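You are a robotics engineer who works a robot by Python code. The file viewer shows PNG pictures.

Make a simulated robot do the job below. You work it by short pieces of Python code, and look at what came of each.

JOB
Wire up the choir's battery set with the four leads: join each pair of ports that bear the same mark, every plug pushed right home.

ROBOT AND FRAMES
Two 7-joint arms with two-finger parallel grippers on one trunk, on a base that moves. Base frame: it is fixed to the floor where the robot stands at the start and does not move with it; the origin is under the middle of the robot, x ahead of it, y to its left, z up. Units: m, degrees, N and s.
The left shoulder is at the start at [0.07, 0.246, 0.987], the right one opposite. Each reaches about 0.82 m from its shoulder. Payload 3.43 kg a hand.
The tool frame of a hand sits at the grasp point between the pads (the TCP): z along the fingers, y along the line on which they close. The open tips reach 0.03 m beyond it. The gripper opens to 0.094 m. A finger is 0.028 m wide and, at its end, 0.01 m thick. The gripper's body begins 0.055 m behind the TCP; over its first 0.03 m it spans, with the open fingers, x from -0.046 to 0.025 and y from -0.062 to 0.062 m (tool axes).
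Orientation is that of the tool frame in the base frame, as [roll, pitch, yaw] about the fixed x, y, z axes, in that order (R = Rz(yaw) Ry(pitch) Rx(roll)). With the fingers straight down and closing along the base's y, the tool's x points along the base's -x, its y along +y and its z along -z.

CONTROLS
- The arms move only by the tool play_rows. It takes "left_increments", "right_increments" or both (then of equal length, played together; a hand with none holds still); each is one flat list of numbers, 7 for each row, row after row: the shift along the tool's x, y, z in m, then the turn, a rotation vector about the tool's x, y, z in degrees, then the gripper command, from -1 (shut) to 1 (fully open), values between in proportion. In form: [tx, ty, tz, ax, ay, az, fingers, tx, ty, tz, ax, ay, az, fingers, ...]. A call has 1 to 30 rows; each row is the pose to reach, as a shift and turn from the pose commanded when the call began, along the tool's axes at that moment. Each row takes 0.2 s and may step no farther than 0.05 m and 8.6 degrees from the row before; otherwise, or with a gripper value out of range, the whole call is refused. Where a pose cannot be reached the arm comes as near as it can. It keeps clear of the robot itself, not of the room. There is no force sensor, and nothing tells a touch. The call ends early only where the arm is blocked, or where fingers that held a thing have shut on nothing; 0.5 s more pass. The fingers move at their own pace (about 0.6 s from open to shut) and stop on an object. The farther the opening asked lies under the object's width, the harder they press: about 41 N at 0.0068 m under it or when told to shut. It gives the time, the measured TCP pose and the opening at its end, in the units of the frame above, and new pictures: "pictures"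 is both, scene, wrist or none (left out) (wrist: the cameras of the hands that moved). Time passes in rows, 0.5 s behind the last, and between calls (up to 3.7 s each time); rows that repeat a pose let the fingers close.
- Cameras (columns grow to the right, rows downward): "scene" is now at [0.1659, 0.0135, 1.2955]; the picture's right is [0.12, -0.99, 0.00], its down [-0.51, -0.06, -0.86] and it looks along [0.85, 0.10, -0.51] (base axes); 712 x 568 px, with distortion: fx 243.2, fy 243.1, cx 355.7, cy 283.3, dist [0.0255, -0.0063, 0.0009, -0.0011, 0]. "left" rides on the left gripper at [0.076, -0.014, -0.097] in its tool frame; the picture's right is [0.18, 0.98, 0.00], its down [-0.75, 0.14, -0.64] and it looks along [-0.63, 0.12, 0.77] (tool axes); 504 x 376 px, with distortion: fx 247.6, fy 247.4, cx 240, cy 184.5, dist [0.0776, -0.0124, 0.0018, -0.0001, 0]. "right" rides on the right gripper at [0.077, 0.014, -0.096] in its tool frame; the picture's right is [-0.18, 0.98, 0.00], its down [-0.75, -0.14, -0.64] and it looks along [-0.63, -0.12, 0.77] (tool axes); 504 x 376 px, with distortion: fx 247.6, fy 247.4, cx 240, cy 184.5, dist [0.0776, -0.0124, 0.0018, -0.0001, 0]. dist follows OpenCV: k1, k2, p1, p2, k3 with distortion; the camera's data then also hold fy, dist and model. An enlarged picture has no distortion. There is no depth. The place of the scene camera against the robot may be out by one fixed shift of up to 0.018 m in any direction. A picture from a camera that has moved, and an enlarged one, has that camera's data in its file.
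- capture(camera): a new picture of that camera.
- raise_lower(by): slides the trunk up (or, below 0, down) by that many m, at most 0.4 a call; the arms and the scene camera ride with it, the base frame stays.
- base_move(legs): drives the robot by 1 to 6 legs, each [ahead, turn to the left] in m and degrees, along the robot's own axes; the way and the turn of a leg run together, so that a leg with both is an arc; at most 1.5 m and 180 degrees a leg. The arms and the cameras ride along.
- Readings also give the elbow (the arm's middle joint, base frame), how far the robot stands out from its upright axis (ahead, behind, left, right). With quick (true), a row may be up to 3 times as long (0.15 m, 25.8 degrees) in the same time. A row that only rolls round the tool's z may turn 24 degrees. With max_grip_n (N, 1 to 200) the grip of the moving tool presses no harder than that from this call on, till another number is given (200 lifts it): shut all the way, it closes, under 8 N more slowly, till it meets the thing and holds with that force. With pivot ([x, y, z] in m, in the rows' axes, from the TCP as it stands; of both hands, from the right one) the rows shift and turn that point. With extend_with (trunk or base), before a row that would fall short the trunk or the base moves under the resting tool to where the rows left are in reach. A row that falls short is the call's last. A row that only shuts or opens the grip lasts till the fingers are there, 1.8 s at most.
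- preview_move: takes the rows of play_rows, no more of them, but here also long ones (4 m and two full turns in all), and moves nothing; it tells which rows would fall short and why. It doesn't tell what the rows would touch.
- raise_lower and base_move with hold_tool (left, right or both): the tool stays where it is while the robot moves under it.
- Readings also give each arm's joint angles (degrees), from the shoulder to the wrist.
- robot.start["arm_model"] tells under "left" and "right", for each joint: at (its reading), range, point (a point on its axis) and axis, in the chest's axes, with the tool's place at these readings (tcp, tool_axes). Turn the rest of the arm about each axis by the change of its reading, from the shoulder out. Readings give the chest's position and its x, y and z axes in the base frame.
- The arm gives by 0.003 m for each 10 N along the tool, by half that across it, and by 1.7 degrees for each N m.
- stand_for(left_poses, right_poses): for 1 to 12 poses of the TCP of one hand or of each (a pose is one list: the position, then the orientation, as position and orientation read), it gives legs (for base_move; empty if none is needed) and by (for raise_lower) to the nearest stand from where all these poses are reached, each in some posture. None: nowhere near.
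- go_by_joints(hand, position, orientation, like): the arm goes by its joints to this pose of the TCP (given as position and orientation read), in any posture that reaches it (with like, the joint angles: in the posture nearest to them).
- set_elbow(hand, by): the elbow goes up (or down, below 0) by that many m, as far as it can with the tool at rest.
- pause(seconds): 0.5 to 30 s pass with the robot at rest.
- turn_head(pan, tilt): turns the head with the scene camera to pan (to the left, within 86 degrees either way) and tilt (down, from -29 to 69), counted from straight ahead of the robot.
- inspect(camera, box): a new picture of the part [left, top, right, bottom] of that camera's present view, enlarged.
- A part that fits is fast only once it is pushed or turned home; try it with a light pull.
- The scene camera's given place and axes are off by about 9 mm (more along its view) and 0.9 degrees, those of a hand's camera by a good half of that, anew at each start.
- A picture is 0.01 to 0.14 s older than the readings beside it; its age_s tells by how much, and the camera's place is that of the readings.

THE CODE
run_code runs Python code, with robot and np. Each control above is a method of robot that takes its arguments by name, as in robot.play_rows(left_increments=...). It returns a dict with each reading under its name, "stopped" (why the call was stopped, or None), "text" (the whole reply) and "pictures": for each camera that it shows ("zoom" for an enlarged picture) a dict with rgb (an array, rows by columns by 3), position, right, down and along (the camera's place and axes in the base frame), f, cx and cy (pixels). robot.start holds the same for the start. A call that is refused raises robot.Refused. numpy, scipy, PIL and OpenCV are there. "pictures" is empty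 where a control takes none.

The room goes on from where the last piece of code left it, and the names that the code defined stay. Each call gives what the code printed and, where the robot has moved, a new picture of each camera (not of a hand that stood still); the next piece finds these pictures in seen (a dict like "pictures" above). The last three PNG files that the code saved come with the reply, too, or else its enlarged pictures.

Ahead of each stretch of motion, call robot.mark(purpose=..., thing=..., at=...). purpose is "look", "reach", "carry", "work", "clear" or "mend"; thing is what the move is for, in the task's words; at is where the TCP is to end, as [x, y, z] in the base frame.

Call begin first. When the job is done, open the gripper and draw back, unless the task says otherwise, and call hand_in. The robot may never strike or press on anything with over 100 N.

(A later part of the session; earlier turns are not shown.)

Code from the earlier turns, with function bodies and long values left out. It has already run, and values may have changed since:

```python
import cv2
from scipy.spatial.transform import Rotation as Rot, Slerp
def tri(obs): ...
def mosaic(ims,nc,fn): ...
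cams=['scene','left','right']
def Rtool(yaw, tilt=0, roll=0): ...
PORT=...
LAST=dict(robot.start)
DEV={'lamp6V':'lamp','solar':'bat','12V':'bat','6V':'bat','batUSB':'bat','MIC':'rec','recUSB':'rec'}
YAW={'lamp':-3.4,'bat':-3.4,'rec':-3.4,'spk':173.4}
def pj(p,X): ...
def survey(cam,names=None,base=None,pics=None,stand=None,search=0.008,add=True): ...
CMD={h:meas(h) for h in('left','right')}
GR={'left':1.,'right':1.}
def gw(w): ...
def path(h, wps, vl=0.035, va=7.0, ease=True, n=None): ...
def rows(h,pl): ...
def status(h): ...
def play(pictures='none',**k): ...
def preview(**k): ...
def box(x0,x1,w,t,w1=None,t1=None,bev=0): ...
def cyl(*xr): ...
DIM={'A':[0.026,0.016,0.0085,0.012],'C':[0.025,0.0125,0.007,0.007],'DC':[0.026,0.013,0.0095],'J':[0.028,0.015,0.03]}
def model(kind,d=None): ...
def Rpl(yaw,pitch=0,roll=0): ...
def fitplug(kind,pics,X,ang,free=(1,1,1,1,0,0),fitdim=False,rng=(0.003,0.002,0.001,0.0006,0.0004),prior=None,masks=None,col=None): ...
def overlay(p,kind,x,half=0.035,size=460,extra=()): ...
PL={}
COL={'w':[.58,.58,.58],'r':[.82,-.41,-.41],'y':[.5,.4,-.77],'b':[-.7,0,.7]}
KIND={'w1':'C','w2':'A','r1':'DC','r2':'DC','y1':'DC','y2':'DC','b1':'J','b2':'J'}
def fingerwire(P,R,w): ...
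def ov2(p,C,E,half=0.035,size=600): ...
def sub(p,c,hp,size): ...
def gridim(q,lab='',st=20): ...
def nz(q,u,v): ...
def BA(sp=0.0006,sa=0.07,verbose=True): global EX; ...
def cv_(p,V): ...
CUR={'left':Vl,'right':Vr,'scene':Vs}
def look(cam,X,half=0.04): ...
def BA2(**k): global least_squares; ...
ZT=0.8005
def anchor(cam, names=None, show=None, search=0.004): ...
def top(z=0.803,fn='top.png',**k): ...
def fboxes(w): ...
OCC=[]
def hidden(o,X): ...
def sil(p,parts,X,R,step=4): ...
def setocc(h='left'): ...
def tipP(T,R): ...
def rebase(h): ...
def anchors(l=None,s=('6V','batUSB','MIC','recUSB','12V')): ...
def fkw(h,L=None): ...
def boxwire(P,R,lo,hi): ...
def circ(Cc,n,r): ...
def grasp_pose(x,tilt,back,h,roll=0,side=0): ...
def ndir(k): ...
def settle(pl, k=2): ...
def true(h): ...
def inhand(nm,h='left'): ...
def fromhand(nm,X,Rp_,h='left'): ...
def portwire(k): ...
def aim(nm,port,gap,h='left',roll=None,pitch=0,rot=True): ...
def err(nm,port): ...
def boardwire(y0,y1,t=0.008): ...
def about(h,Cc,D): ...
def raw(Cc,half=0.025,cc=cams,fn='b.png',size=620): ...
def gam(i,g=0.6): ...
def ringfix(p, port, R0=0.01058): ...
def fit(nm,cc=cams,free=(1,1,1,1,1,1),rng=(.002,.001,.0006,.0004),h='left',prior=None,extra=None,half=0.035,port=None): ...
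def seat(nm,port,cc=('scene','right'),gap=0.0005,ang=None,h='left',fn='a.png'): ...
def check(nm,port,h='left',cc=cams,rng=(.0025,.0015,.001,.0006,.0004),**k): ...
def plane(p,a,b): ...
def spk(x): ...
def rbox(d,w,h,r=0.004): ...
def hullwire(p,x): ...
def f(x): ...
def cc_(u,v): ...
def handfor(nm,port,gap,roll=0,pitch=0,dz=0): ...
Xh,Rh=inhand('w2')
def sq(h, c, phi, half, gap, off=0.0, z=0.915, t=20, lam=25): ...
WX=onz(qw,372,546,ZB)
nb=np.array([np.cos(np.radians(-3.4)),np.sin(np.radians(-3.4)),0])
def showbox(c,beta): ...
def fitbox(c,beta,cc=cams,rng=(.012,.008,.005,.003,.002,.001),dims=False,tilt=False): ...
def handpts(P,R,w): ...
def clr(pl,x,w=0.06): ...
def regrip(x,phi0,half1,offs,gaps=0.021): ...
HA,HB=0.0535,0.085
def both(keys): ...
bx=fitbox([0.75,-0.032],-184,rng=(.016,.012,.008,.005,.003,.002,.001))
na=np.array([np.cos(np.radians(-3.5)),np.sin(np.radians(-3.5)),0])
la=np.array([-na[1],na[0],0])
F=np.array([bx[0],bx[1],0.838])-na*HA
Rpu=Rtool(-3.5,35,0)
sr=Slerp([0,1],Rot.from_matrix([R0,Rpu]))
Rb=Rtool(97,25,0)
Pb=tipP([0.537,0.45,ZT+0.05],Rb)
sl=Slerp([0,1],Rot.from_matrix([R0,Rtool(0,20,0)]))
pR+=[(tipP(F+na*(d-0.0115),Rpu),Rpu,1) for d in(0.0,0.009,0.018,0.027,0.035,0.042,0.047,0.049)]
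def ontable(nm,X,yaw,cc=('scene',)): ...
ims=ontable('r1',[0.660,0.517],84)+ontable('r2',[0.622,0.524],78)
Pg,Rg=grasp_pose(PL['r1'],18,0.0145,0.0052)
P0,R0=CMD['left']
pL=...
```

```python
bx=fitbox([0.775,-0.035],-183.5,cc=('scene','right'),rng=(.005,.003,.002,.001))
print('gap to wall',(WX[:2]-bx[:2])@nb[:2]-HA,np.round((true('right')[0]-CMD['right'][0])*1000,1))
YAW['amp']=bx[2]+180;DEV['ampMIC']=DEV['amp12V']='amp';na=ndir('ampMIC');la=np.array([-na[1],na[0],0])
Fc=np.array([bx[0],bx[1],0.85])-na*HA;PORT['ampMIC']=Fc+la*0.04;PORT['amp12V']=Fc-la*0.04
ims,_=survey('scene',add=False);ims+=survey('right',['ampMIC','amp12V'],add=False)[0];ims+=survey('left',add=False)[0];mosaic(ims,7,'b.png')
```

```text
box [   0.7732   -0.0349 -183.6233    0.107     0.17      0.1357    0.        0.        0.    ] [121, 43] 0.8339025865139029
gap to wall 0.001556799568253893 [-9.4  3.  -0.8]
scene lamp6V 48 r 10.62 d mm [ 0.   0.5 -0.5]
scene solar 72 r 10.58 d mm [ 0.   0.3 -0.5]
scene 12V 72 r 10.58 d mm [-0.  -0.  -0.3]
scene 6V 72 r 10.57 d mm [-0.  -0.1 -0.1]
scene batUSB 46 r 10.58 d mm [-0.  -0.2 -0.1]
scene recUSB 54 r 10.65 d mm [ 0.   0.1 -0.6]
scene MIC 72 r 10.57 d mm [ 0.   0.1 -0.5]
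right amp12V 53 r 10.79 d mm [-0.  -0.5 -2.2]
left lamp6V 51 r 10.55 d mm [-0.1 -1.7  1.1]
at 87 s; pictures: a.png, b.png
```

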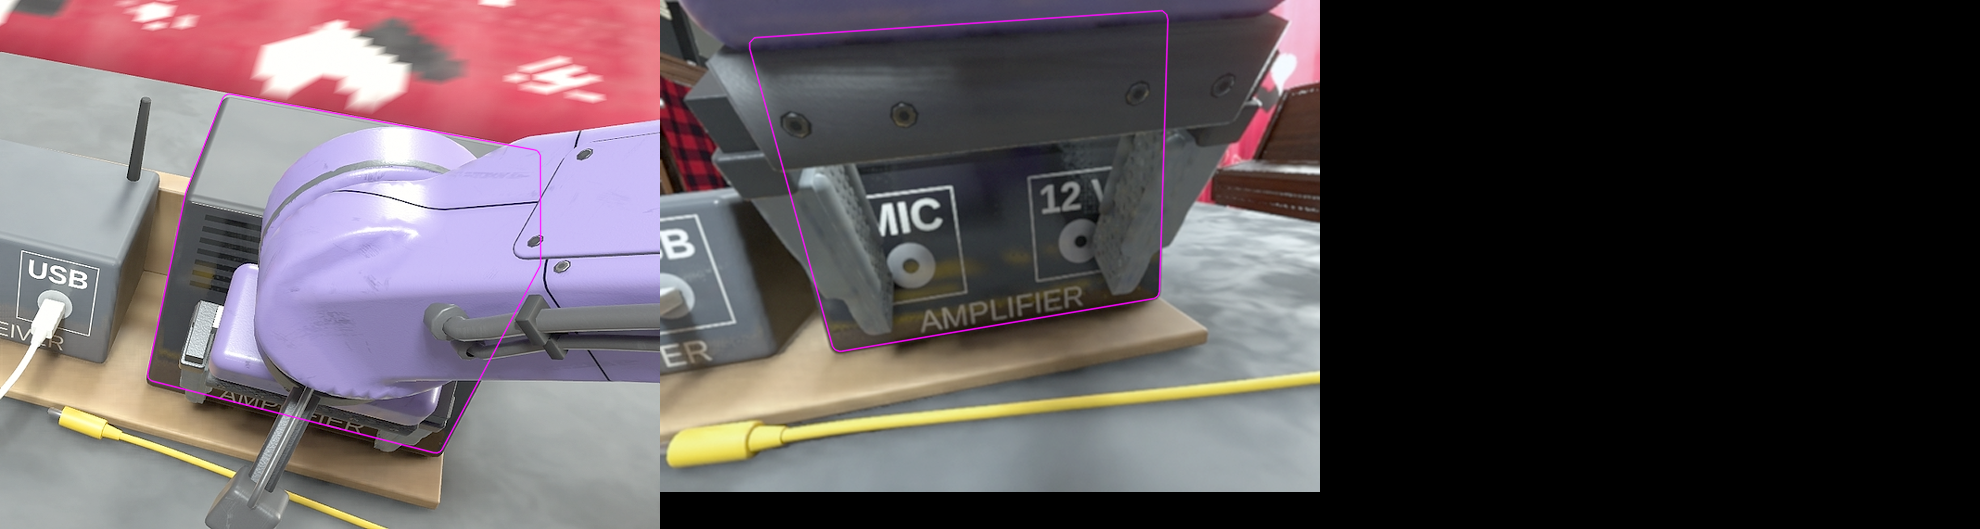

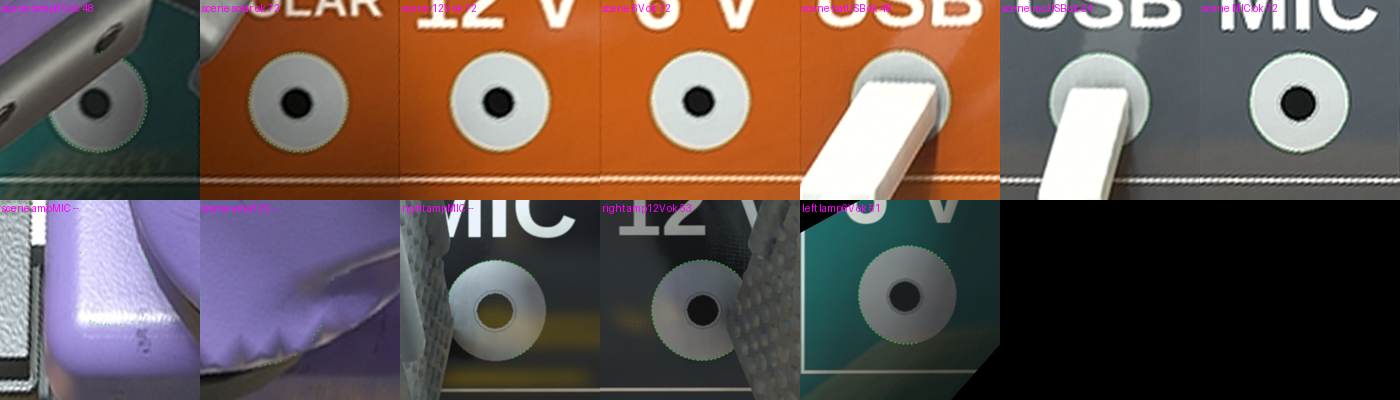

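```python
Pp,Rp=np.array([0.585,-0.205,0.925]),Rtool(70,45)
P0,R0=CMD['right'];sr=Slerp([0,1],Rot.from_matrix([R0,Rp]))
pR=path('right',[(P0-na*0.03+[0,0,0.003],R0),([0.62,-0.09,0.895],sr(0.35).as_matrix()),(Pp,Rp)],vl=0.03)
pL=[(*CMD['left'],GR['left'])]*(len(pR)-7)+path('left',[(Pg,Rg)],n=5)
robot.mark(purpose='reach',thing='far plug of the red lead',at=Pg.tolist())
r=play(left=pL,right=pR)
```

```text
left at [0.6584 0.4919 0.8343] off mm [-0.3  0.7  0.1] deg [-0.03 -0.19  0.09] w 0.0277 q [143.7, 19.6, -12.6, 86.0, -16.3, -57.1, 95.3] elb [0.3709, 0.3502, 1.1856] chest [0.1184, -0.0004, 0.986] t 90.6
right at [ 0.5876 -0.2034  0.9246] off mm [ 2.6  1.6 -0.4] deg [-0.02 -0.07 -0.17] w 0.0919 q [141.3, 74.3, 46.9, 119.0, -32.5, -61.6, -23.0] elb [0.2645, -0.5194, 1.0501] chest [0.1184, -0.0004, 0.986] t 90.6
["left joints allow a turn about the tool's z of: [300.0, -120.0]", "right joints allow a turn about the tool's z of: [240.0, -150.0]"]
at 91 s; pictures: scene, right, left
```

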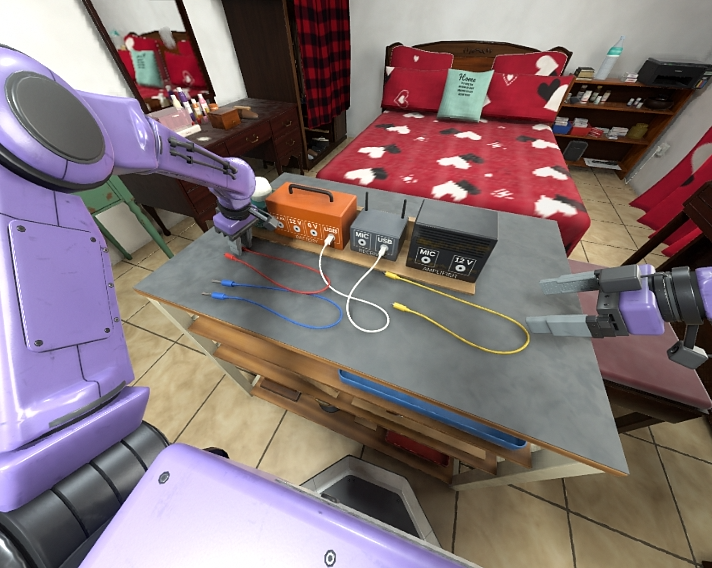

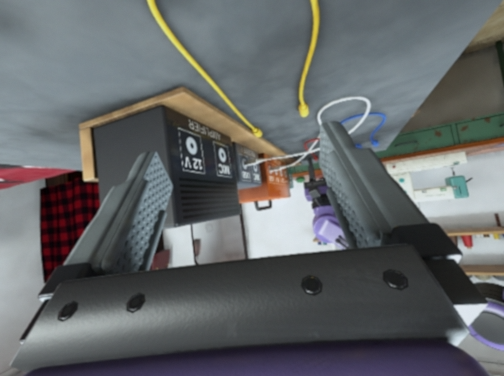

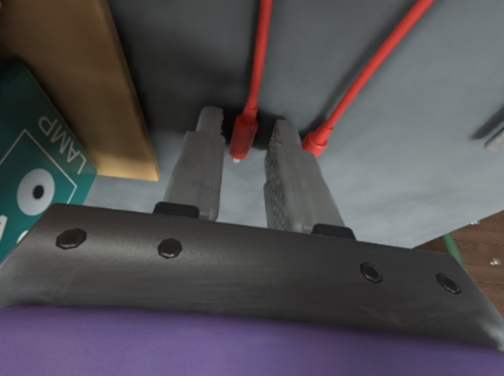

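```python
ims,Vs=survey('scene',add=False);i2,Vr=survey('right',add=False,search=0.012);mosaic(ims+i2,9,'b.png')
ALLF=tuple(PORT)
anchor('scene',['solar','12V','6V']);anchor('right',['12V','6V','solar','lamp6V']);anchor('left');setocc()
for k in ('batUSB','MIC','recUSB','ampMIC','amp12V'):
    if k in Vs['obs'] and k in Vr['obs']:
        X,e=tri([({**cv_(V['pose'],CUR[V['cam']]),'f':1,'fy':1,'cx':0,'cy':0,'dist':None},*V['obs'][k]['c']) for V in(Vs,Vr)]);print(k,X,np.round((X-PORT[k])*1000,1),e)
mosaic(fit('r1',free=(1,1,1,1,0,0)),3,'a.png');inhand('r1');print(true('left')[0]-CMD['left'][0])
```

```text
scene solar 52 r 10.58 d mm [ 0.   0.3 -0.6]
scene 12V 72 r 10.58 d mm [ 0.   0.3 -0.4]
scene 6V 72 r 10.57 d mm [ 0.   0.1 -0.3]
scene batUSB 45 r 10.58 d mm [-0.  -0.1 -0.1]
scene recUSB 53 r 10.65 d mm [ 0.   0.2 -0.5]
scene MIC 72 r 10.57 d mm [ 0.   0.2 -0.5]
scene ampMIC 72 r 10.70 d mm [ 0.   0.  -5.8]
scene amp12V 72 r 10.74 d mm [-0.1 -0.9 -5.7]
right lamp6V 41 r 10.68 d mm [-0.4 -6.   0. ]
right solar 43 r 10.59 d mm [-0.3 -5.1  0.4]
right 12V 38 r 11.10 d mm [-0.3 -4.9 -0.1]
right recUSB 43 r 10.65 d mm [-0.1 -1.6  0.1]
right MIC 47 r 10.73 d mm [-0.2 -2.3  0. ]
right ampMIC 72 r 11.04 d mm [ 0.7 11.  -2.9]
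right amp12V 72 r 11.04 d mm [ 0.5  8.5 -2.7]
anchor scene {'solar': 52, '12V': 72, '6V': 72} [0.1 0.  0. ] [ 0.01 -0.01 -0.01] cost 0.4
anchor right {'12V': 39, 'solar': 41, 'lamp6V': 41} [-0.4  0.1  0.2] [ 0.02 -0.    0.05] cost 1.0
anchor left {'lamp6V': 72} [-1.   1.   0.2] [0.01 0.01 0.03] cost 2.2
MIC [0.7344 0.1739 0.85  ] [-0.2  0.1 -0. ] [0.0, 0.0]
recUSB [0.73   0.1141 0.8501] [-0.3  0.1  0.1] [0.0001, 0.0001]
ampMIC [0.7158 0.0088 0.8501] [-6.4  0.4  0.1] [0.0001, 0.0001]
amp12V [ 0.7109 -0.0708  0.8502] [-6.3  0.6  0.2] [0.0002, 0.0002]
DC X [0.6632 0.5159 0.8057] ang [82.  0.  0.] dim [26. 12.  8.] sd [0.06 0.16 0.12 0.21 0.   0.  ] n [27, 77, 31] rms 0.44
in hand [-14.7  -1.   35.4] axis [-0.9505 -0.0044  0.3107] tip centre behind shoulder 15.7 tip h 5.7
[-0.      0.0001  0.0005]
at 91 s; pictures: b.png, a.png
```

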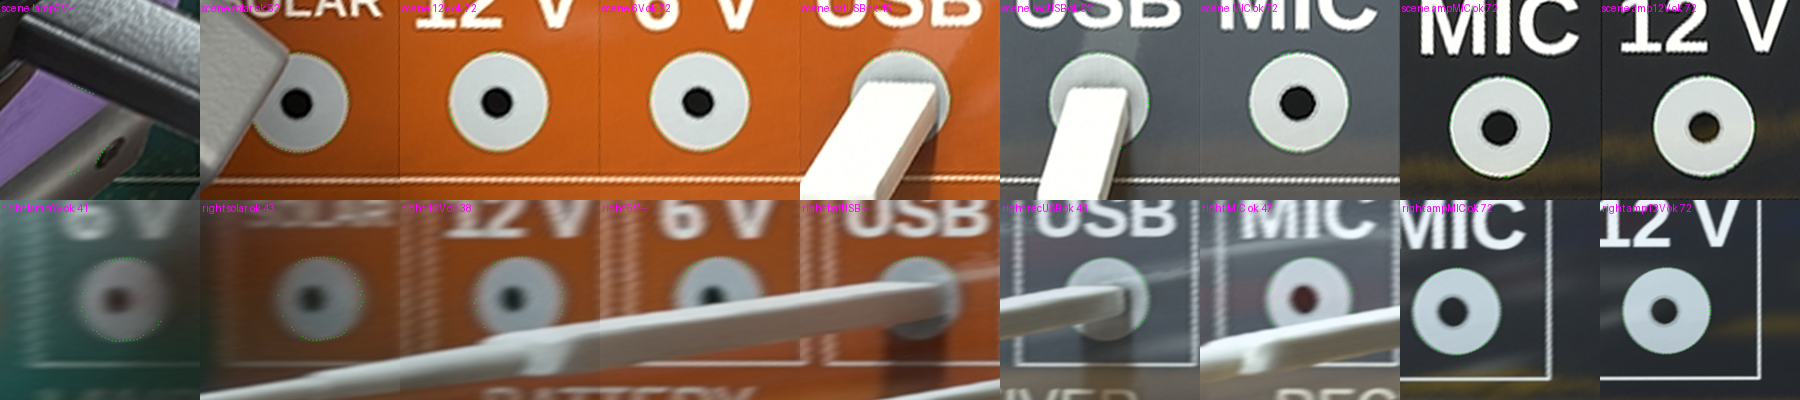

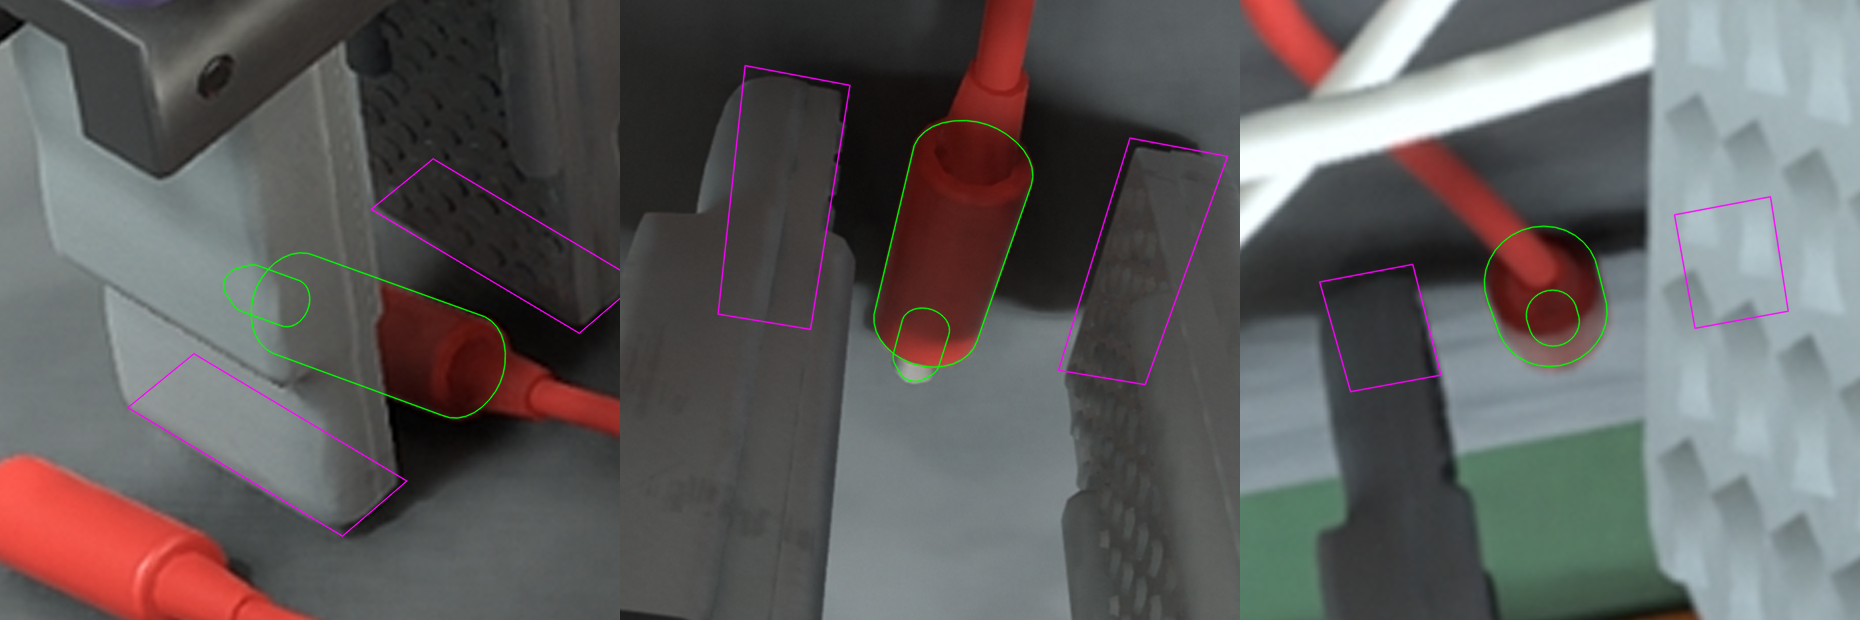

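```python
PORT['ampMIC']=np.array([0.7158,0.0088,0.85]);PORT['amp12V']=np.array([0.7109,-0.0708,0.85]);YAW['amp']=-3.5
PORT['MIC']=np.array([0.7344,0.1739,0.85]);PORT['recUSB']=np.array([0.73,0.1141,0.85]);PORT['batUSB']=PORT['batUSB']+[0.0004,0,0];PORT['6V']=PORT['6V']+[0.0002,0,0]
def grip(nm,d,tilt):
    global Xh,Rh
    P0,R0=CMD['left'];P1=P0+d;r=play(left=[(P1,R0,-1),(P1,R0,-1)])
    x=PL[nm];X=np.array([x[0],x[1],ZT+DIM[KIND[nm]][1]/2]);Xh=R0.T@(X-P1);Xh[1]=0;Rh=Rtool(0,tilt,0).T;print('Xh',Xh)
    return abs(LAST['left_width']-DIM[KIND[nm]][1]+0.001)<0.0025
def carry(nm,port,via,gap=0.005,vl=0.028,va=7.5,thing=''):
    Pi,Ri=handfor(nm,port,gap);n=ndir(port);P1,R0=CMD['left']
    robot.mark(purpose='carry',thing=thing,at=Pi.tolist())
    tilt=np.degrees(np.arcsin(Rh[2,0]))
    pl=settle(path('left',[(P1+[0,0,0.02],R0)]+[(p,Rtool(y,tilt,0)) for p,y in via]+[(Pi-n*0.018+[0,0,0.004],Ri),(Pi,Ri)],vl=vl,va=va))
    print(len(pl));t=robot.preview_move(left_increments=rows('left',pl))['text'];print(t)
    if t.startswith('every row'): return play(left=pl)
if grip('r1',np.array([0.0008,0.0005,-0.0011]),18):
    r=carry('r1','6V',[([0.645,0.46,0.895],55),([0.655,0.36,0.895],10)],thing='far plug of the red lead')
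```

```text
left at [0.6596 0.4905 0.8357] off mm [ 0.1 -1.2  2.6] deg [ 0.07 -0.2   0.09] w 0.0104 q [143.3, 19.6, -12.5, 85.5, -16.1, -57.3, 95.3] elb [0.3751, 0.3467, 1.1855] chest [0.118, -0.0007, 0.986] t 91.2
["left joints allow a turn about the tool's z of: [300.0, -120.0]"]
Xh [-0.0151  0.      0.0329]
16
every row is in reach
left at [0.6969 0.3098 0.8773] off mm [ 0.4 -2.1  0.7] deg [-0.19  0.01  0.04] w 0.0104 q [149.7, 34.2, 16.3, 97.0, -34.4, -54.9, 34.7] elb [0.3361, 0.4007, 1.182] chest [0.1184, -0.0007, 0.9865] t 94.8
["left joints allow a turn about the tool's z of: [230.0, -200.0]"]
at 95 s; pictures: scene, left
```

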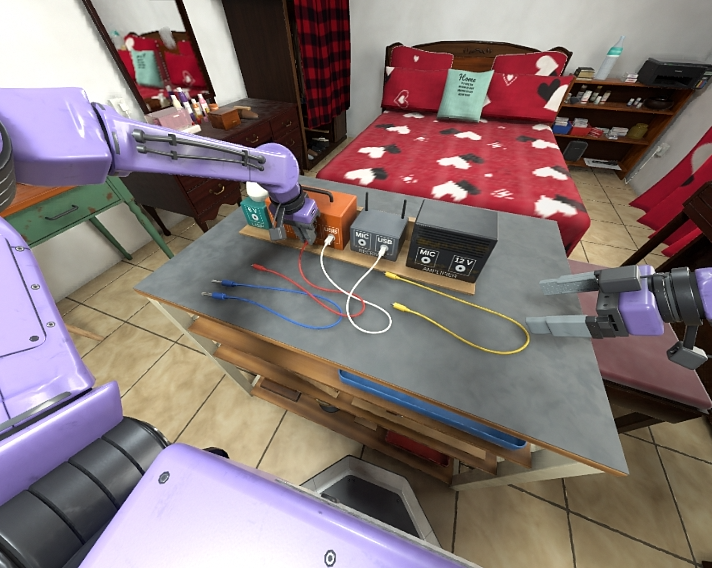

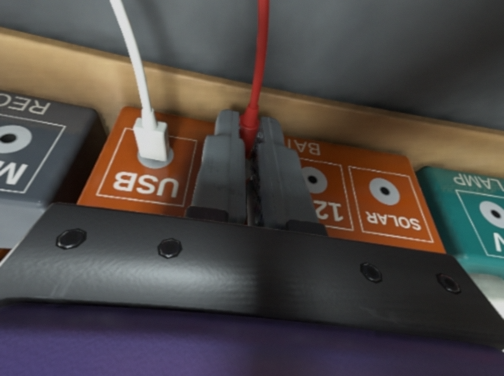

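```python
check('r1','6V');top()
```

```text
anchor left {'lamp6V': 56, 'solar': 72, '12V': 46, 'batUSB': 38, 'MIC': 48} [-1.6 -0.3 -0. ] [-0.05  0.03 -0.02] cost 3.6
anchor right {'recUSB': 43, 'MIC': 49, 'ampMIC': 72, 'amp12V': 72} [-0.7  0.3 -0.2] [0.03 0.01 0.04] cost 1.1
anchor scene {'lamp6V': 72, 'batUSB': 44, 'recUSB': 53, 'MIC': 72, 'ampMIC': 72, 'amp12V': 72} [ 0.2  0.3 -0.1] [-0.   -0.01 -0.01] cost 0.6
true [0.6959 0.3112 0.8769] tip [0.7052 0.3106 0.8484] off [-0.6 -0.7  0.3]
r1 vs 6V: tip along -5.6 left -0.81 up 0.37 | shoulder along -13.58 left -0.82 up 0.36 | yaw 0.0 pitch -0.0 roll -0.2
ringfix [ 0.08 -0.05] 30
no ring
ringfix [ 0.46 -0.01] 11
DC X [0.7221 0.3085 0.8516] ang [-3.3 -0.2 -0.2] dim [26. 12.  8.] sd [0.25 0.36 0.13 0.86 0.76 0.  ] n [1, 10, 14] rms 0.31
r1 vs 6V: tip along -3.8 left -1.87 up 1.75 | shoulder along -11.80 left -1.89 up 1.72 | yaw 0.1 pitch -0.2 roll -0.2
in hand [-17.2  -1.1  32.2] axis [-0.9521  0.0009  0.3057] tip centre behind shoulder 17.0 tip h 47.9
at 95 s; pictures: a.png, top.png
```

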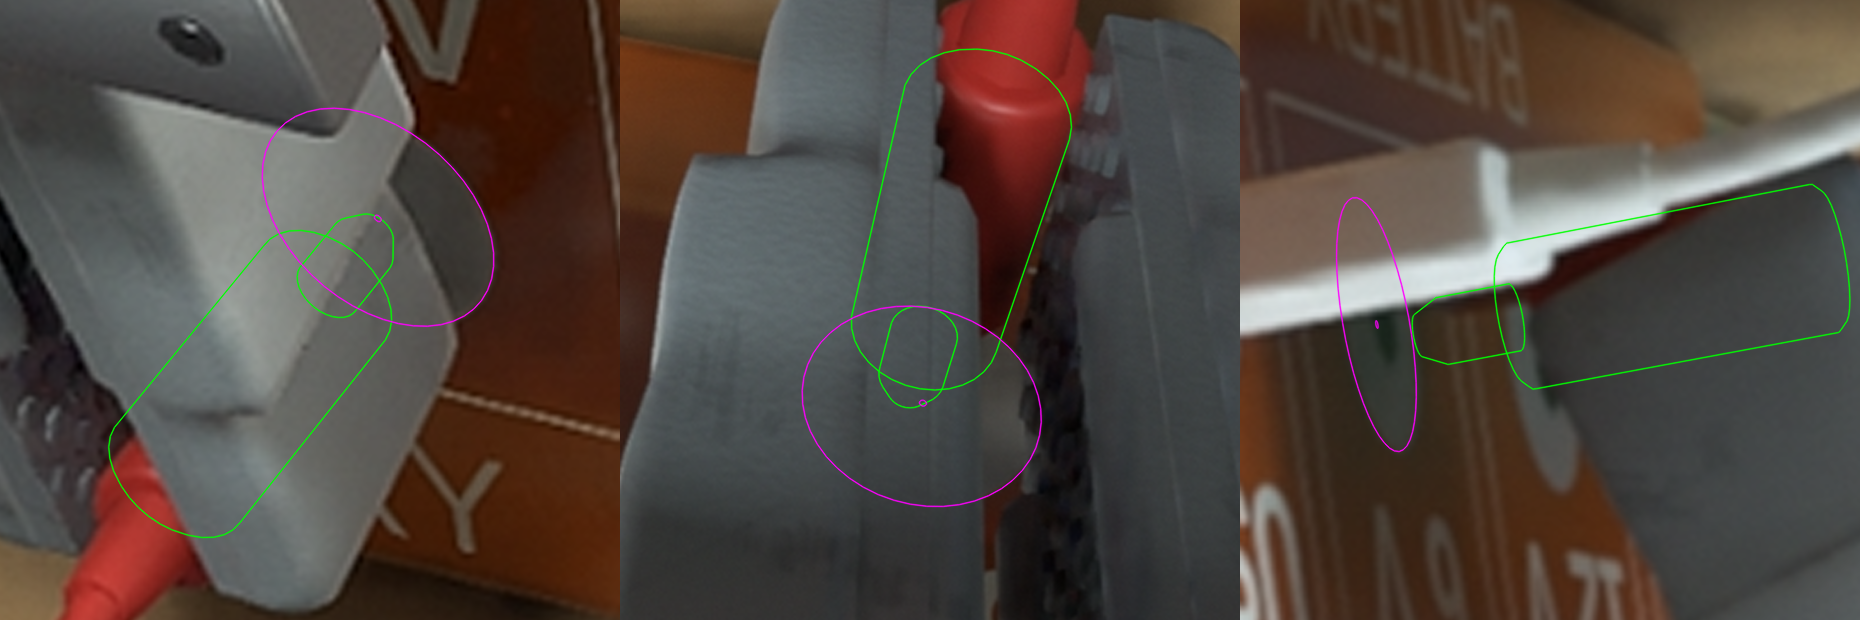

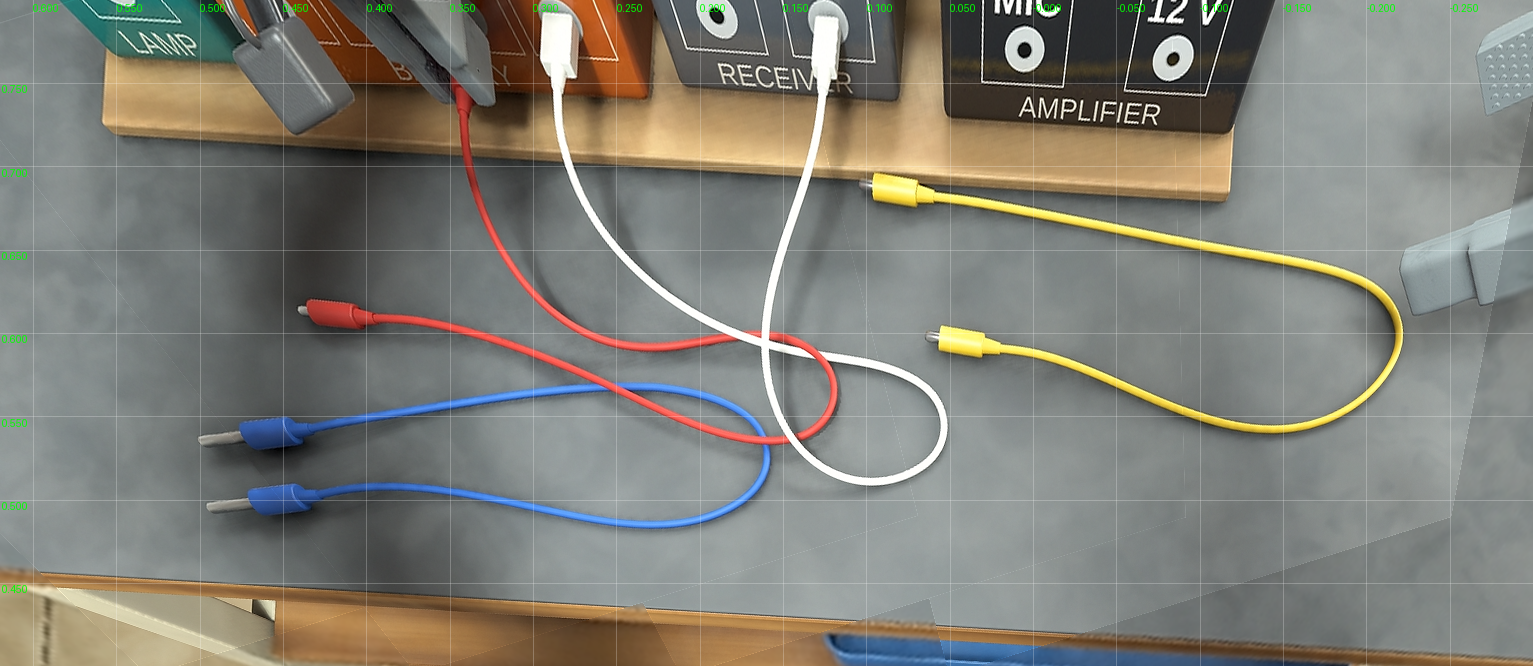

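```python
_model=model
CONE=[0.0111,0.0042,0.0030]
def model(kind,d=None):
    m=_model(kind,d);return m+[cyl((-0.026,CONE[1]),(-0.026-CONE[0],CONE[2]))] if kind in('DC','J') else m
def sil(p,parts,X,R,step=4):
    out=[];hs=[]
    for V in parts:
        uv=pj(p,V@R.T+X);hs.append((uv,cv2.convexHull(uv.astype(np.float32),returnPoints=False)[:,0]))
    back=(R[:,0]@(X-p['position']))>0
    cab=cv2.convexHull(pj(p,cyl((-0.036,.0028),(-0.05,.0035))@R.T+X).astype(np.float32)) if len(parts)>2 else cv2.convexHull(pj(p,cyl((-0.026,.0037),(-0.037,.0027))@R.T+X).astype(np.float32))
    H=[uv[idx].astype(np.float32) for uv,idx in hs]
    for k,(uv,idx) in enumerate(hs):
        cen=uv[idx].mean(0);acc=0;oth=[j for j in range(len(hs)) if j!=k and not(k==0 and j==1 and back) and not(k==1 and j==0 and not back)]
        for i,j in zip(idx,np.roll(idx,-1)):
            e=uv[j]-uv[i];L=np.linalg.norm(e)
            if L<1e-6: continue
            n=np.array([e[1],-e[0]])/L;n*=np.sign(n@(uv[i]-cen))
            while acc<L:
                t=acc/L;acc+=step;q=uv[i]+t*e;qq=(float(q[0]),float(q[1]))
                if any(cv2.pointPolygonTest(H[o],qq,True)>-1.5 for o in oth) or cv2.pointPolygonTest(cab,qq,False)>=0: continue
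                if hidden(p['position'],R@(parts[k][i]*(1-t)+parts[k][j]*t)+X): continue
                out.append((k,i,j,t,n,q))
            acc-=L
    return out,hs
oc=list(OCC);OCC[:]=[];ims=ontable('r2',[0.609,0.432],82)+ontable('y2',[0.594,0.055],82,('scene','right'));OCC[:]=oc
PL['r1'][:6]=[0.720,0.3098,0.8455,-3.4,8,0]
ims+=[gam(i,.7) for i in fit('r1',rng=(.002,.0015,.001,.0006,.0004),prior=[.003,.001,.003,1,8,1],half=0.035,extra=portwire('6V'))];err('r1','6V');inhand('r1')
mosaic(ims,3,'a.png')
```

```text
DC X [0.6101 0.4284 0.8065] ang [84.3  0.   0. ] dim [26. 12.  8.] sd [0.07 0.08 0.   0.25 0.   0.  ] n [95] rms 0.59
DC X [0.5951 0.0559 0.8065] ang [80.3  0.   0. ] dim [26. 12.  8.] sd [0.04 0.05 0.   0.13 0.   0.  ] n [98, 62] rms 0.79
DC X [0.7233 0.3097 0.8463] ang [-3.1  2.3  0. ] dim [26. 12.  8.] sd [0.29 0.43 0.11 0.71 0.22 0.  ] n [12, 17, 20] rms 0.47
r1 vs 6V: tip along -2.7 left -0.61 up -3.96 | shoulder along -10.71 left -0.65 up -3.64 | yaw 0.3 pitch 2.3 roll 0.0
in hand [-16.6   0.2  37.6] axis [-0.9379  0.005   0.3469] tip centre behind shoulder 18.2 tip h 47.9
at 95 s; pictures: a.png
```

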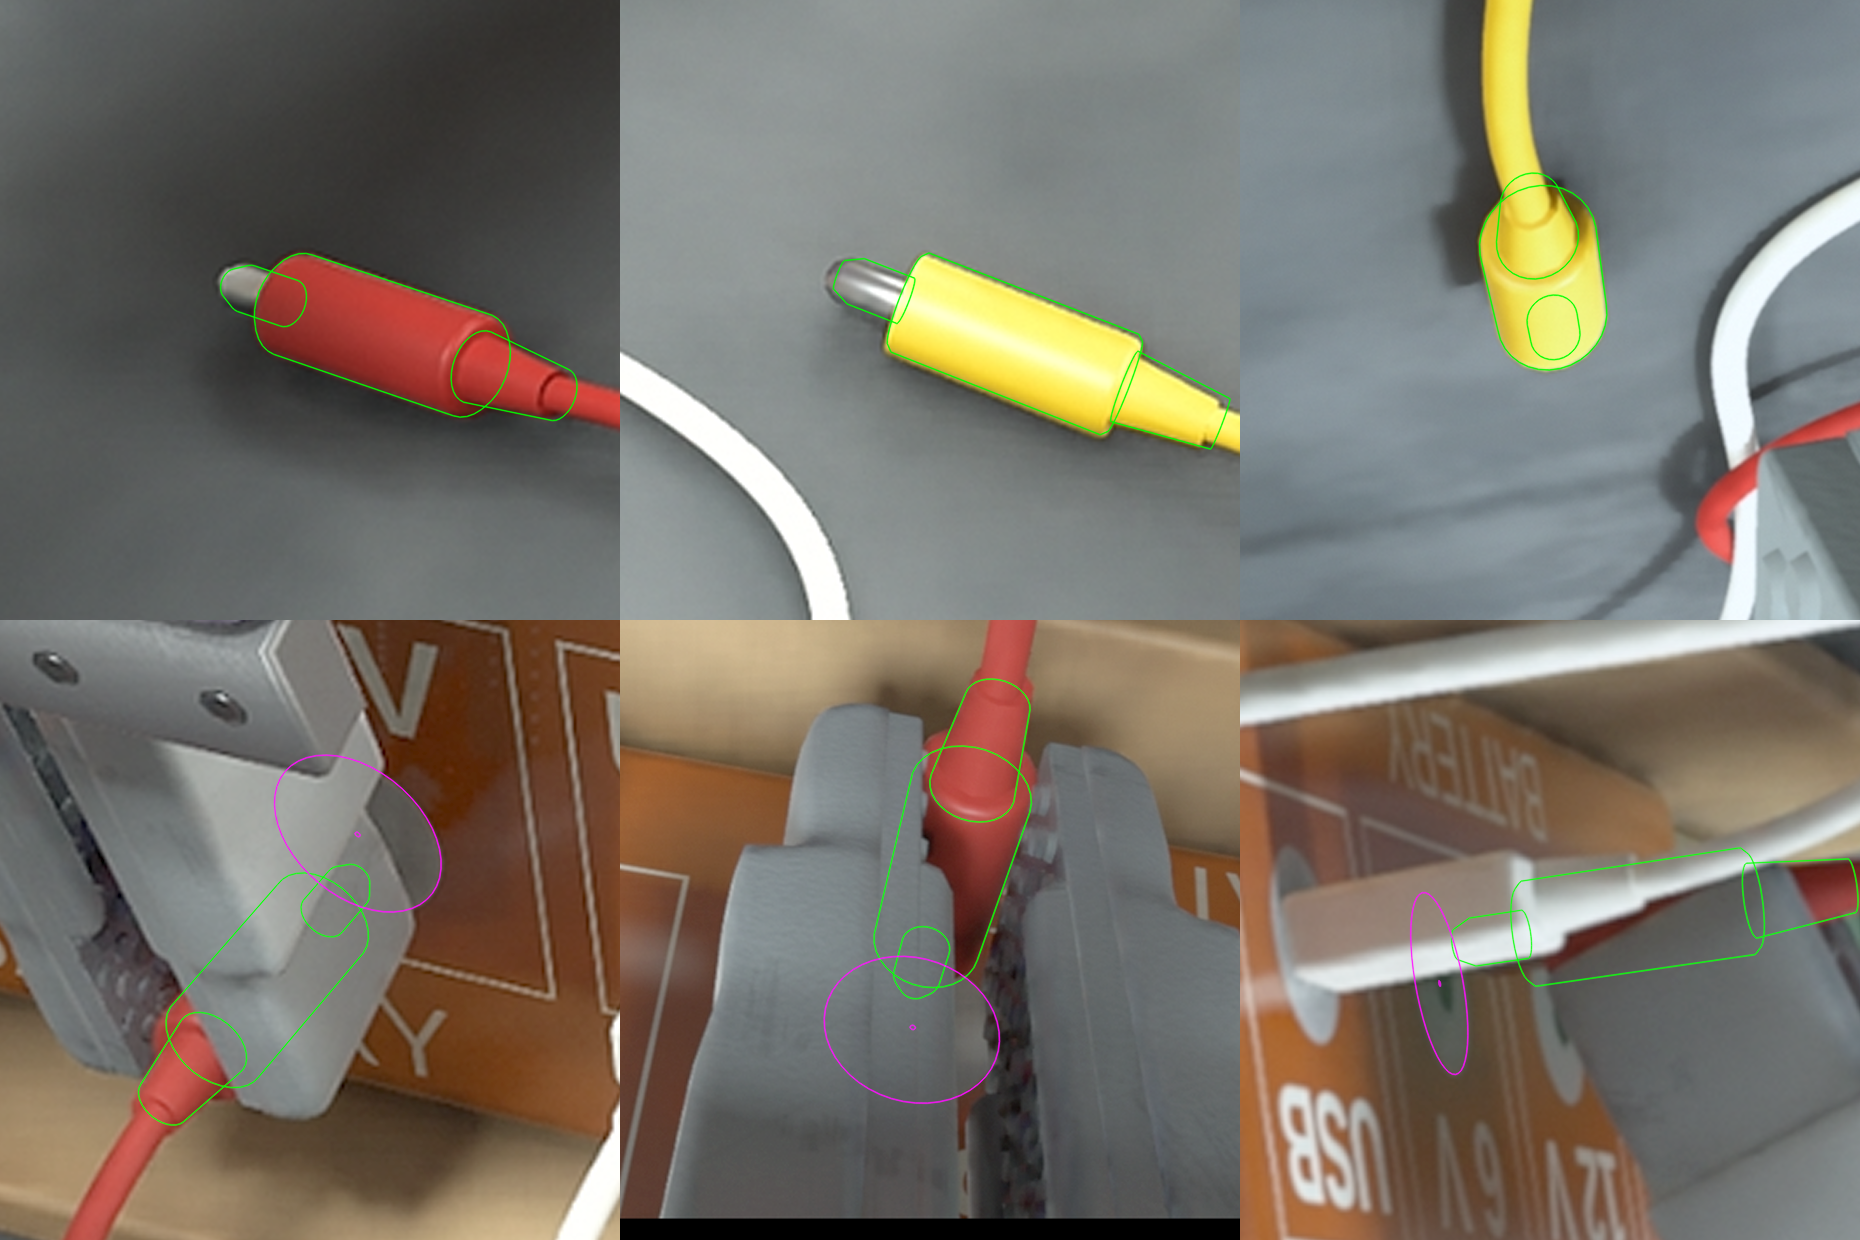

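```python
CONE[:]=[0.010,0.0042,0.0027];DIM['DC']=[0.026,0.012,0.0088]
ims=[]
for pit in(5,10,15):
    PL['r1']=np.r_[0.7205,0.310,0.8477-0.026*np.sin(np.radians(pit)),-3.4,pit,0,DIM['DC']]
    ims+=[gam(i,.6) for i in fit('r1',rng=(.0015,.001,.0006,.0004),prior=[.003,.001,.003,1,8,1],half=0.035,extra=portwire('6V'))];err('r1','6V')
mosaic([i.resize((560,560)) for i in ims],3,'a.png')
```

```text
DC X [0.7208 0.3099 0.8463] ang [-3.   2.3  0. ] dim [26.  12.   8.8] sd [0.16 0.35 0.1  0.63 0.21 0.  ] n [9, 15, 25] rms 0.43
r1 vs 6V: tip along -4.3 left -0.58 up -3.94 | shoulder along -13.14 left -0.64 up -3.59 | yaw 0.4 pitch 2.3 roll 0.0
DC X [0.7205 0.3098 0.843 ] ang [-3.2  8.2  0. ] dim [26.  12.   8.8] sd [0.28 0.45 0.13 0.81 0.26 0.  ] n [10, 10, 18] rms 0.65
r1 vs 6V: tip along -4.8 left -0.72 up -8.14 | shoulder along -13.47 left -0.75 up -6.89 | yaw 0.2 pitch 8.2 roll 0.0
DC X [0.7221 0.3098 0.84  ] ang [-3.5 13.3  0. ] dim [26.  12.   8.8] sd [0.2  0.39 0.13 0.72 0.31 0.  ] n [4, 6, 14] rms 0.53
r1 vs 6V: tip along -3.3 left -0.64 up -11.93 | shoulder along -11.83 left -0.62 up -9.91 | yaw -0.1 pitch 13.3 roll 0.0
at 95 s; pictures: a.png
```

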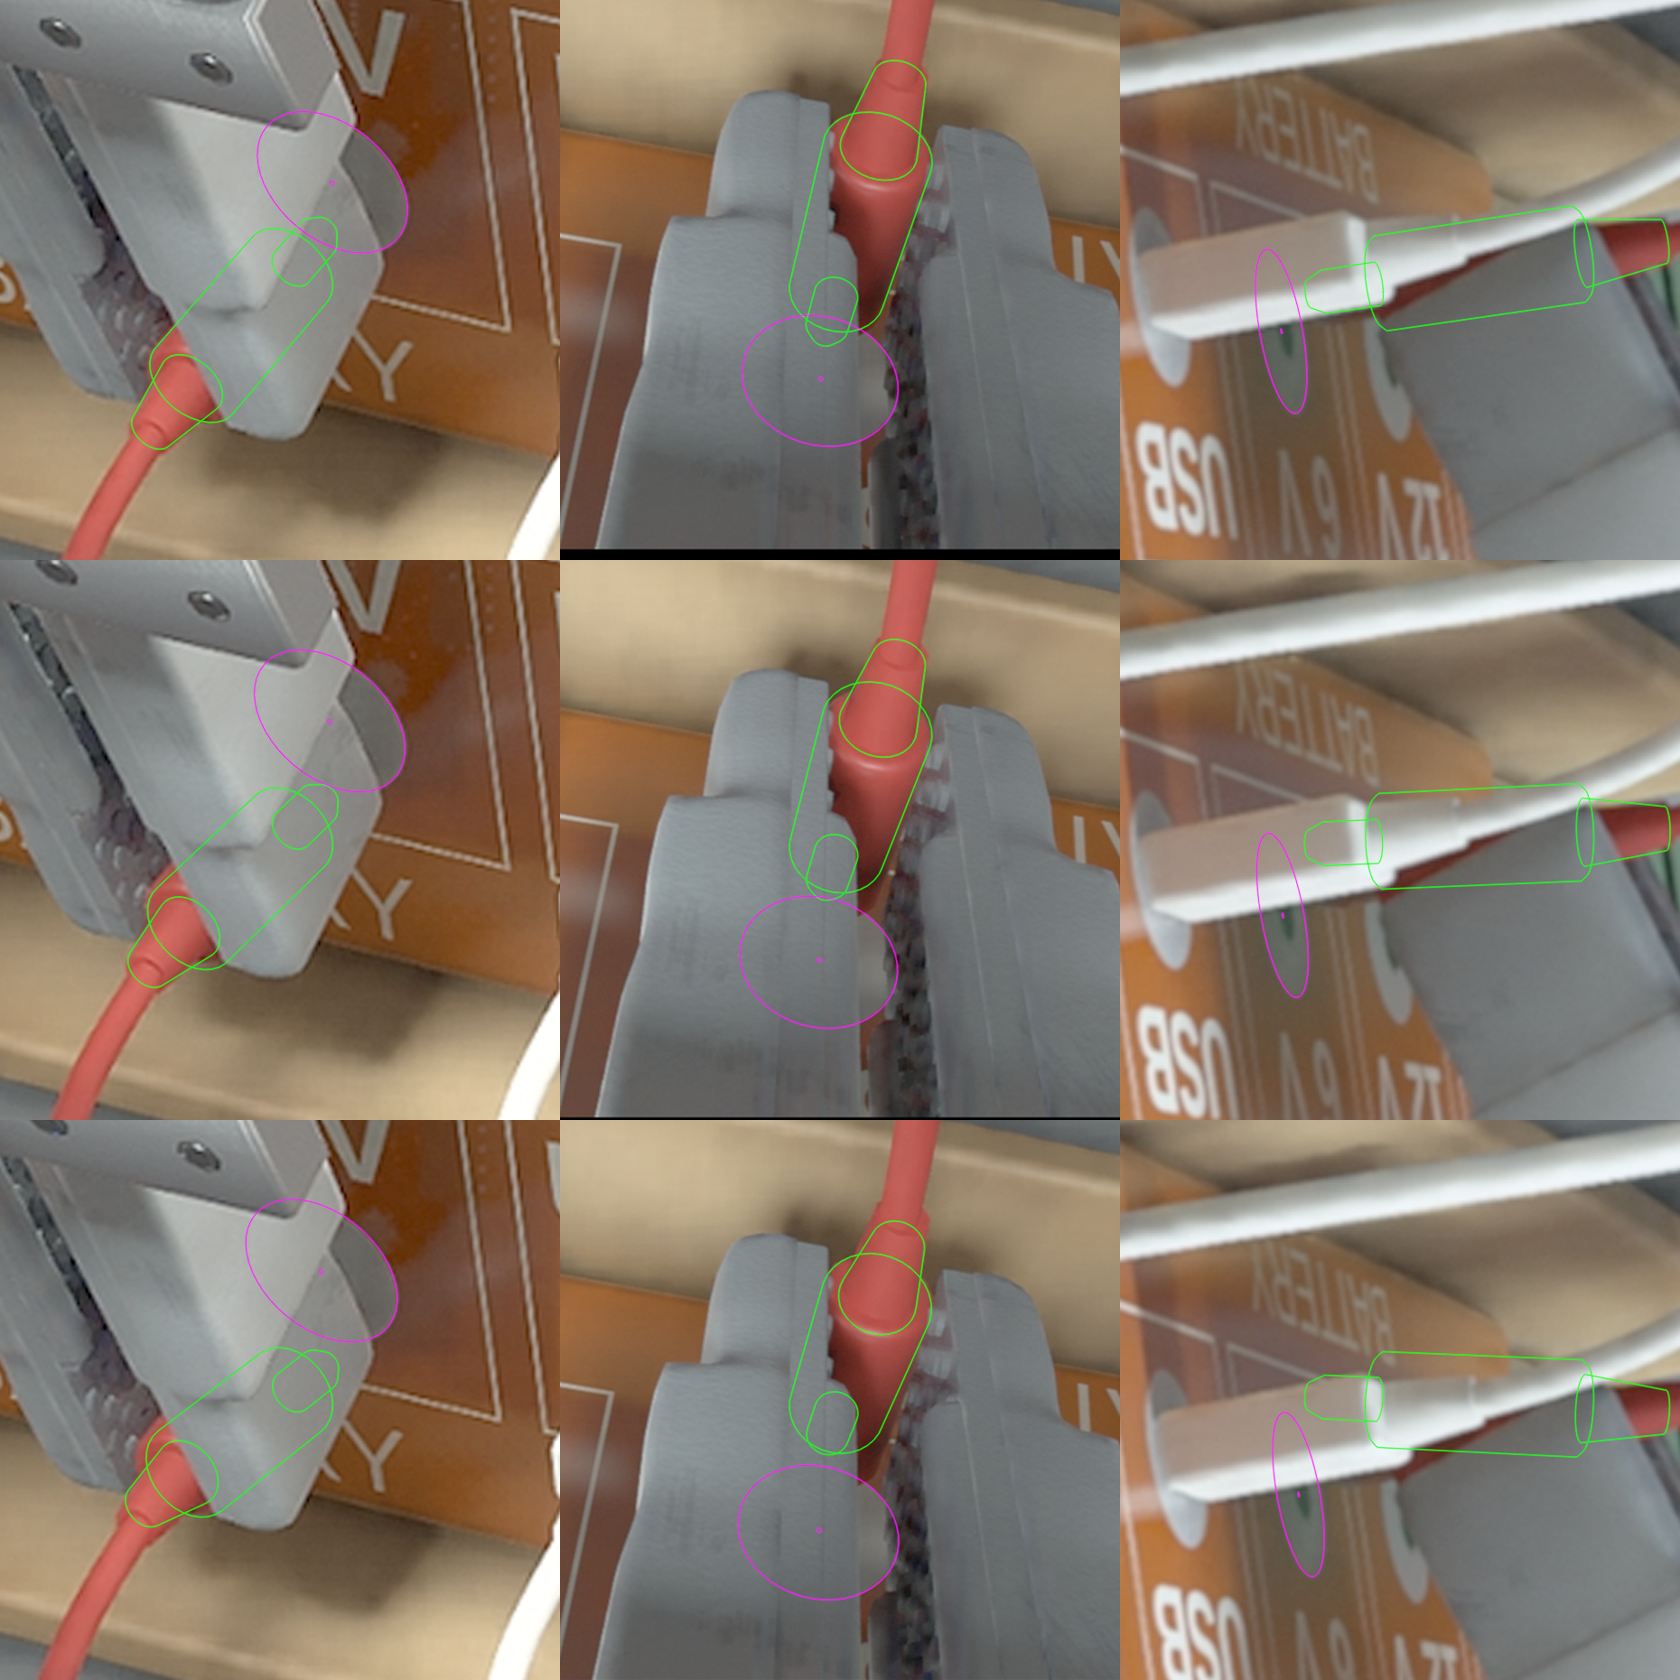

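```python
PL['r1']=np.r_[0.7206,0.3099,0.8462,-3.2,2.5,0,DIM['DC']];Xh,Rh=inhand('r1');n=ndir('6V');l=np.array([-n[1],n[0],0])
P1,R1=aim('r1','6V',0.003)
r=play(left=settle(path('left',[(P1,R1)],n=2),1))
```

```text
in hand [-14.    0.2  36.8] axis [-0.9364  0.0029  0.351 ] tip centre behind shoulder 15.5 tip h 47.9
left at [0.6974 0.3132 0.8804] off mm [0.6 0.6 1.2] deg [0.2  0.29 0.27] w 0.0104 q [151.1, 34.4, 15.3, 98.6, -36.7, -52.0, 35.0] elb [0.3321, 0.3997, 1.1867] chest [0.1182, -0.0005, 0.9865] t 95.6
["left joints allow a turn about the tool's z of: [230.0, -200.0]"]
at 96 s; pictures: scene
```

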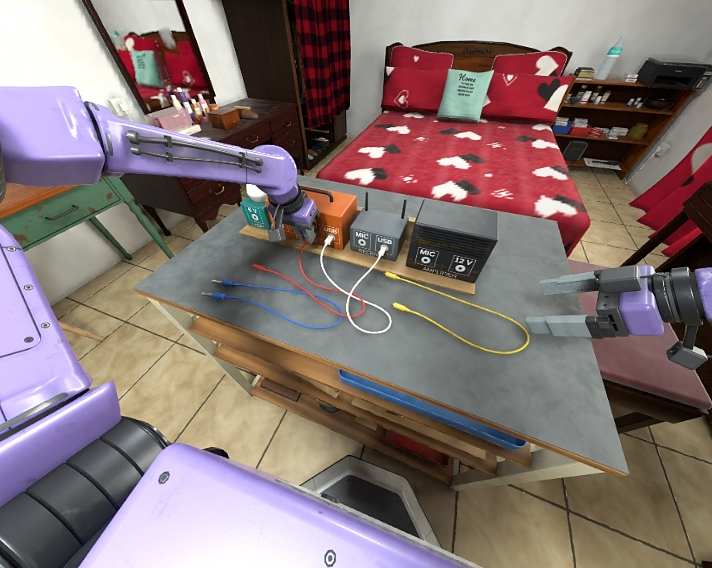

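```python
def fit(nm,cc=cams,free=(1,1,1,1,1,1),rng=(.002,.001,.0006,.0004),h='left',prior=None,extra=None,half=0.035,port=None,fix=None):
    kind=KIND[nm];free=list(free)
    if kind not in('A','C'): free[5]=0
    X=PL[nm][:3];pics=[look(c,X+(0.0 if kind=='J' else -0.01)*Rpl(*PL[nm][3:6])[:,0],0.05 if c!='left' else 0.055) for c in cc]
    if port: pics=[ringfix(p,port) if (fix is None or c in fix) else p for c,p in zip(cc,pics)]
    x=fitplug(kind,pics,X,PL[nm][3:6],free=free,rng=rng,col=COL[nm[0]],prior=prior);PL[nm]=x
    return [gam(overlay(p,kind,x,half=half,size=620,extra=fingerwire(*true(h),LAST[h+'_width']) if extra is None else extra),.65) for p in pics]
def check(nm,port,h='left',cc=cams,rng=(.0025,.0015,.001,.0006,.0004),prior=[.003,.001,.003,0.7,3,1],**k):
    anchors(s=ALLF);fromhand(nm,Xh,Rh,h);err(nm,port)
    ims=fit(nm,cc=cc,rng=rng,extra=portwire(port),half=0.035 if KIND[nm]!='J' else 0.045,prior=prior,port=port,**k);err(nm,port);inhand(nm,h)
    Cc=PORT[port]-ndir(port)*0.006
    mosaic(ims+[gam(ov2(look(c,Cc,0.025),Cc,[],0.018,620)[0],.55) for c in cc],len(cc),'a.png')
check('r1','6V',rng=(.0015,.001,.0006,.0004),fix=())
```

```text
anchor left {'lamp6V': 65, 'solar': 72, '12V': 46, 'batUSB': 38, 'MIC': 48} [-1.3  0.3 -0.3] [ 0.03  0.03 -0.01] cost 2.5
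anchor right {'recUSB': 43, 'MIC': 50, 'ampMIC': 72, 'amp12V': 72} [-0.6  0.1 -0.3] [0.03 0.01 0.03] cost 1.0
anchor scene {'lamp6V': 72, 'batUSB': 43, 'recUSB': 53, 'MIC': 72, 'ampMIC': 72, 'amp12V': 72} [ 0.3  0.2 -0.2] [ 0.   -0.01 -0.03] cost 0.6
true [0.6962 0.3126 0.879 ] tip [0.7066 0.312  0.8508] off [-0.6 -0.  -0.2]
r1 vs 6V: tip along -3.1 left 0.90 up -0.70 | shoulder along -11.92 left 0.87 up -0.66 | yaw 0.2 pitch 0.3 roll 0.2
DC X [0.722  0.3109 0.851 ] ang [-3.7 -2.7  0.2] dim [26.  12.   8.8] sd [0.14 0.23 0.1  0.41 0.21 0.  ] n [15, 22, 46] rms 0.46
r1 vs 6V: tip along -3.2 left 0.42 up 1.49 | shoulder along -12.01 left 0.46 up 1.09 | yaw -0.3 pitch -2.7 roll 0.2
in hand [-14.5  -0.2  35.2] axis [-0.953  -0.0051  0.303 ] tip centre behind shoulder 15.4 tip h 50.3
at 96 s; pictures: a.png
```

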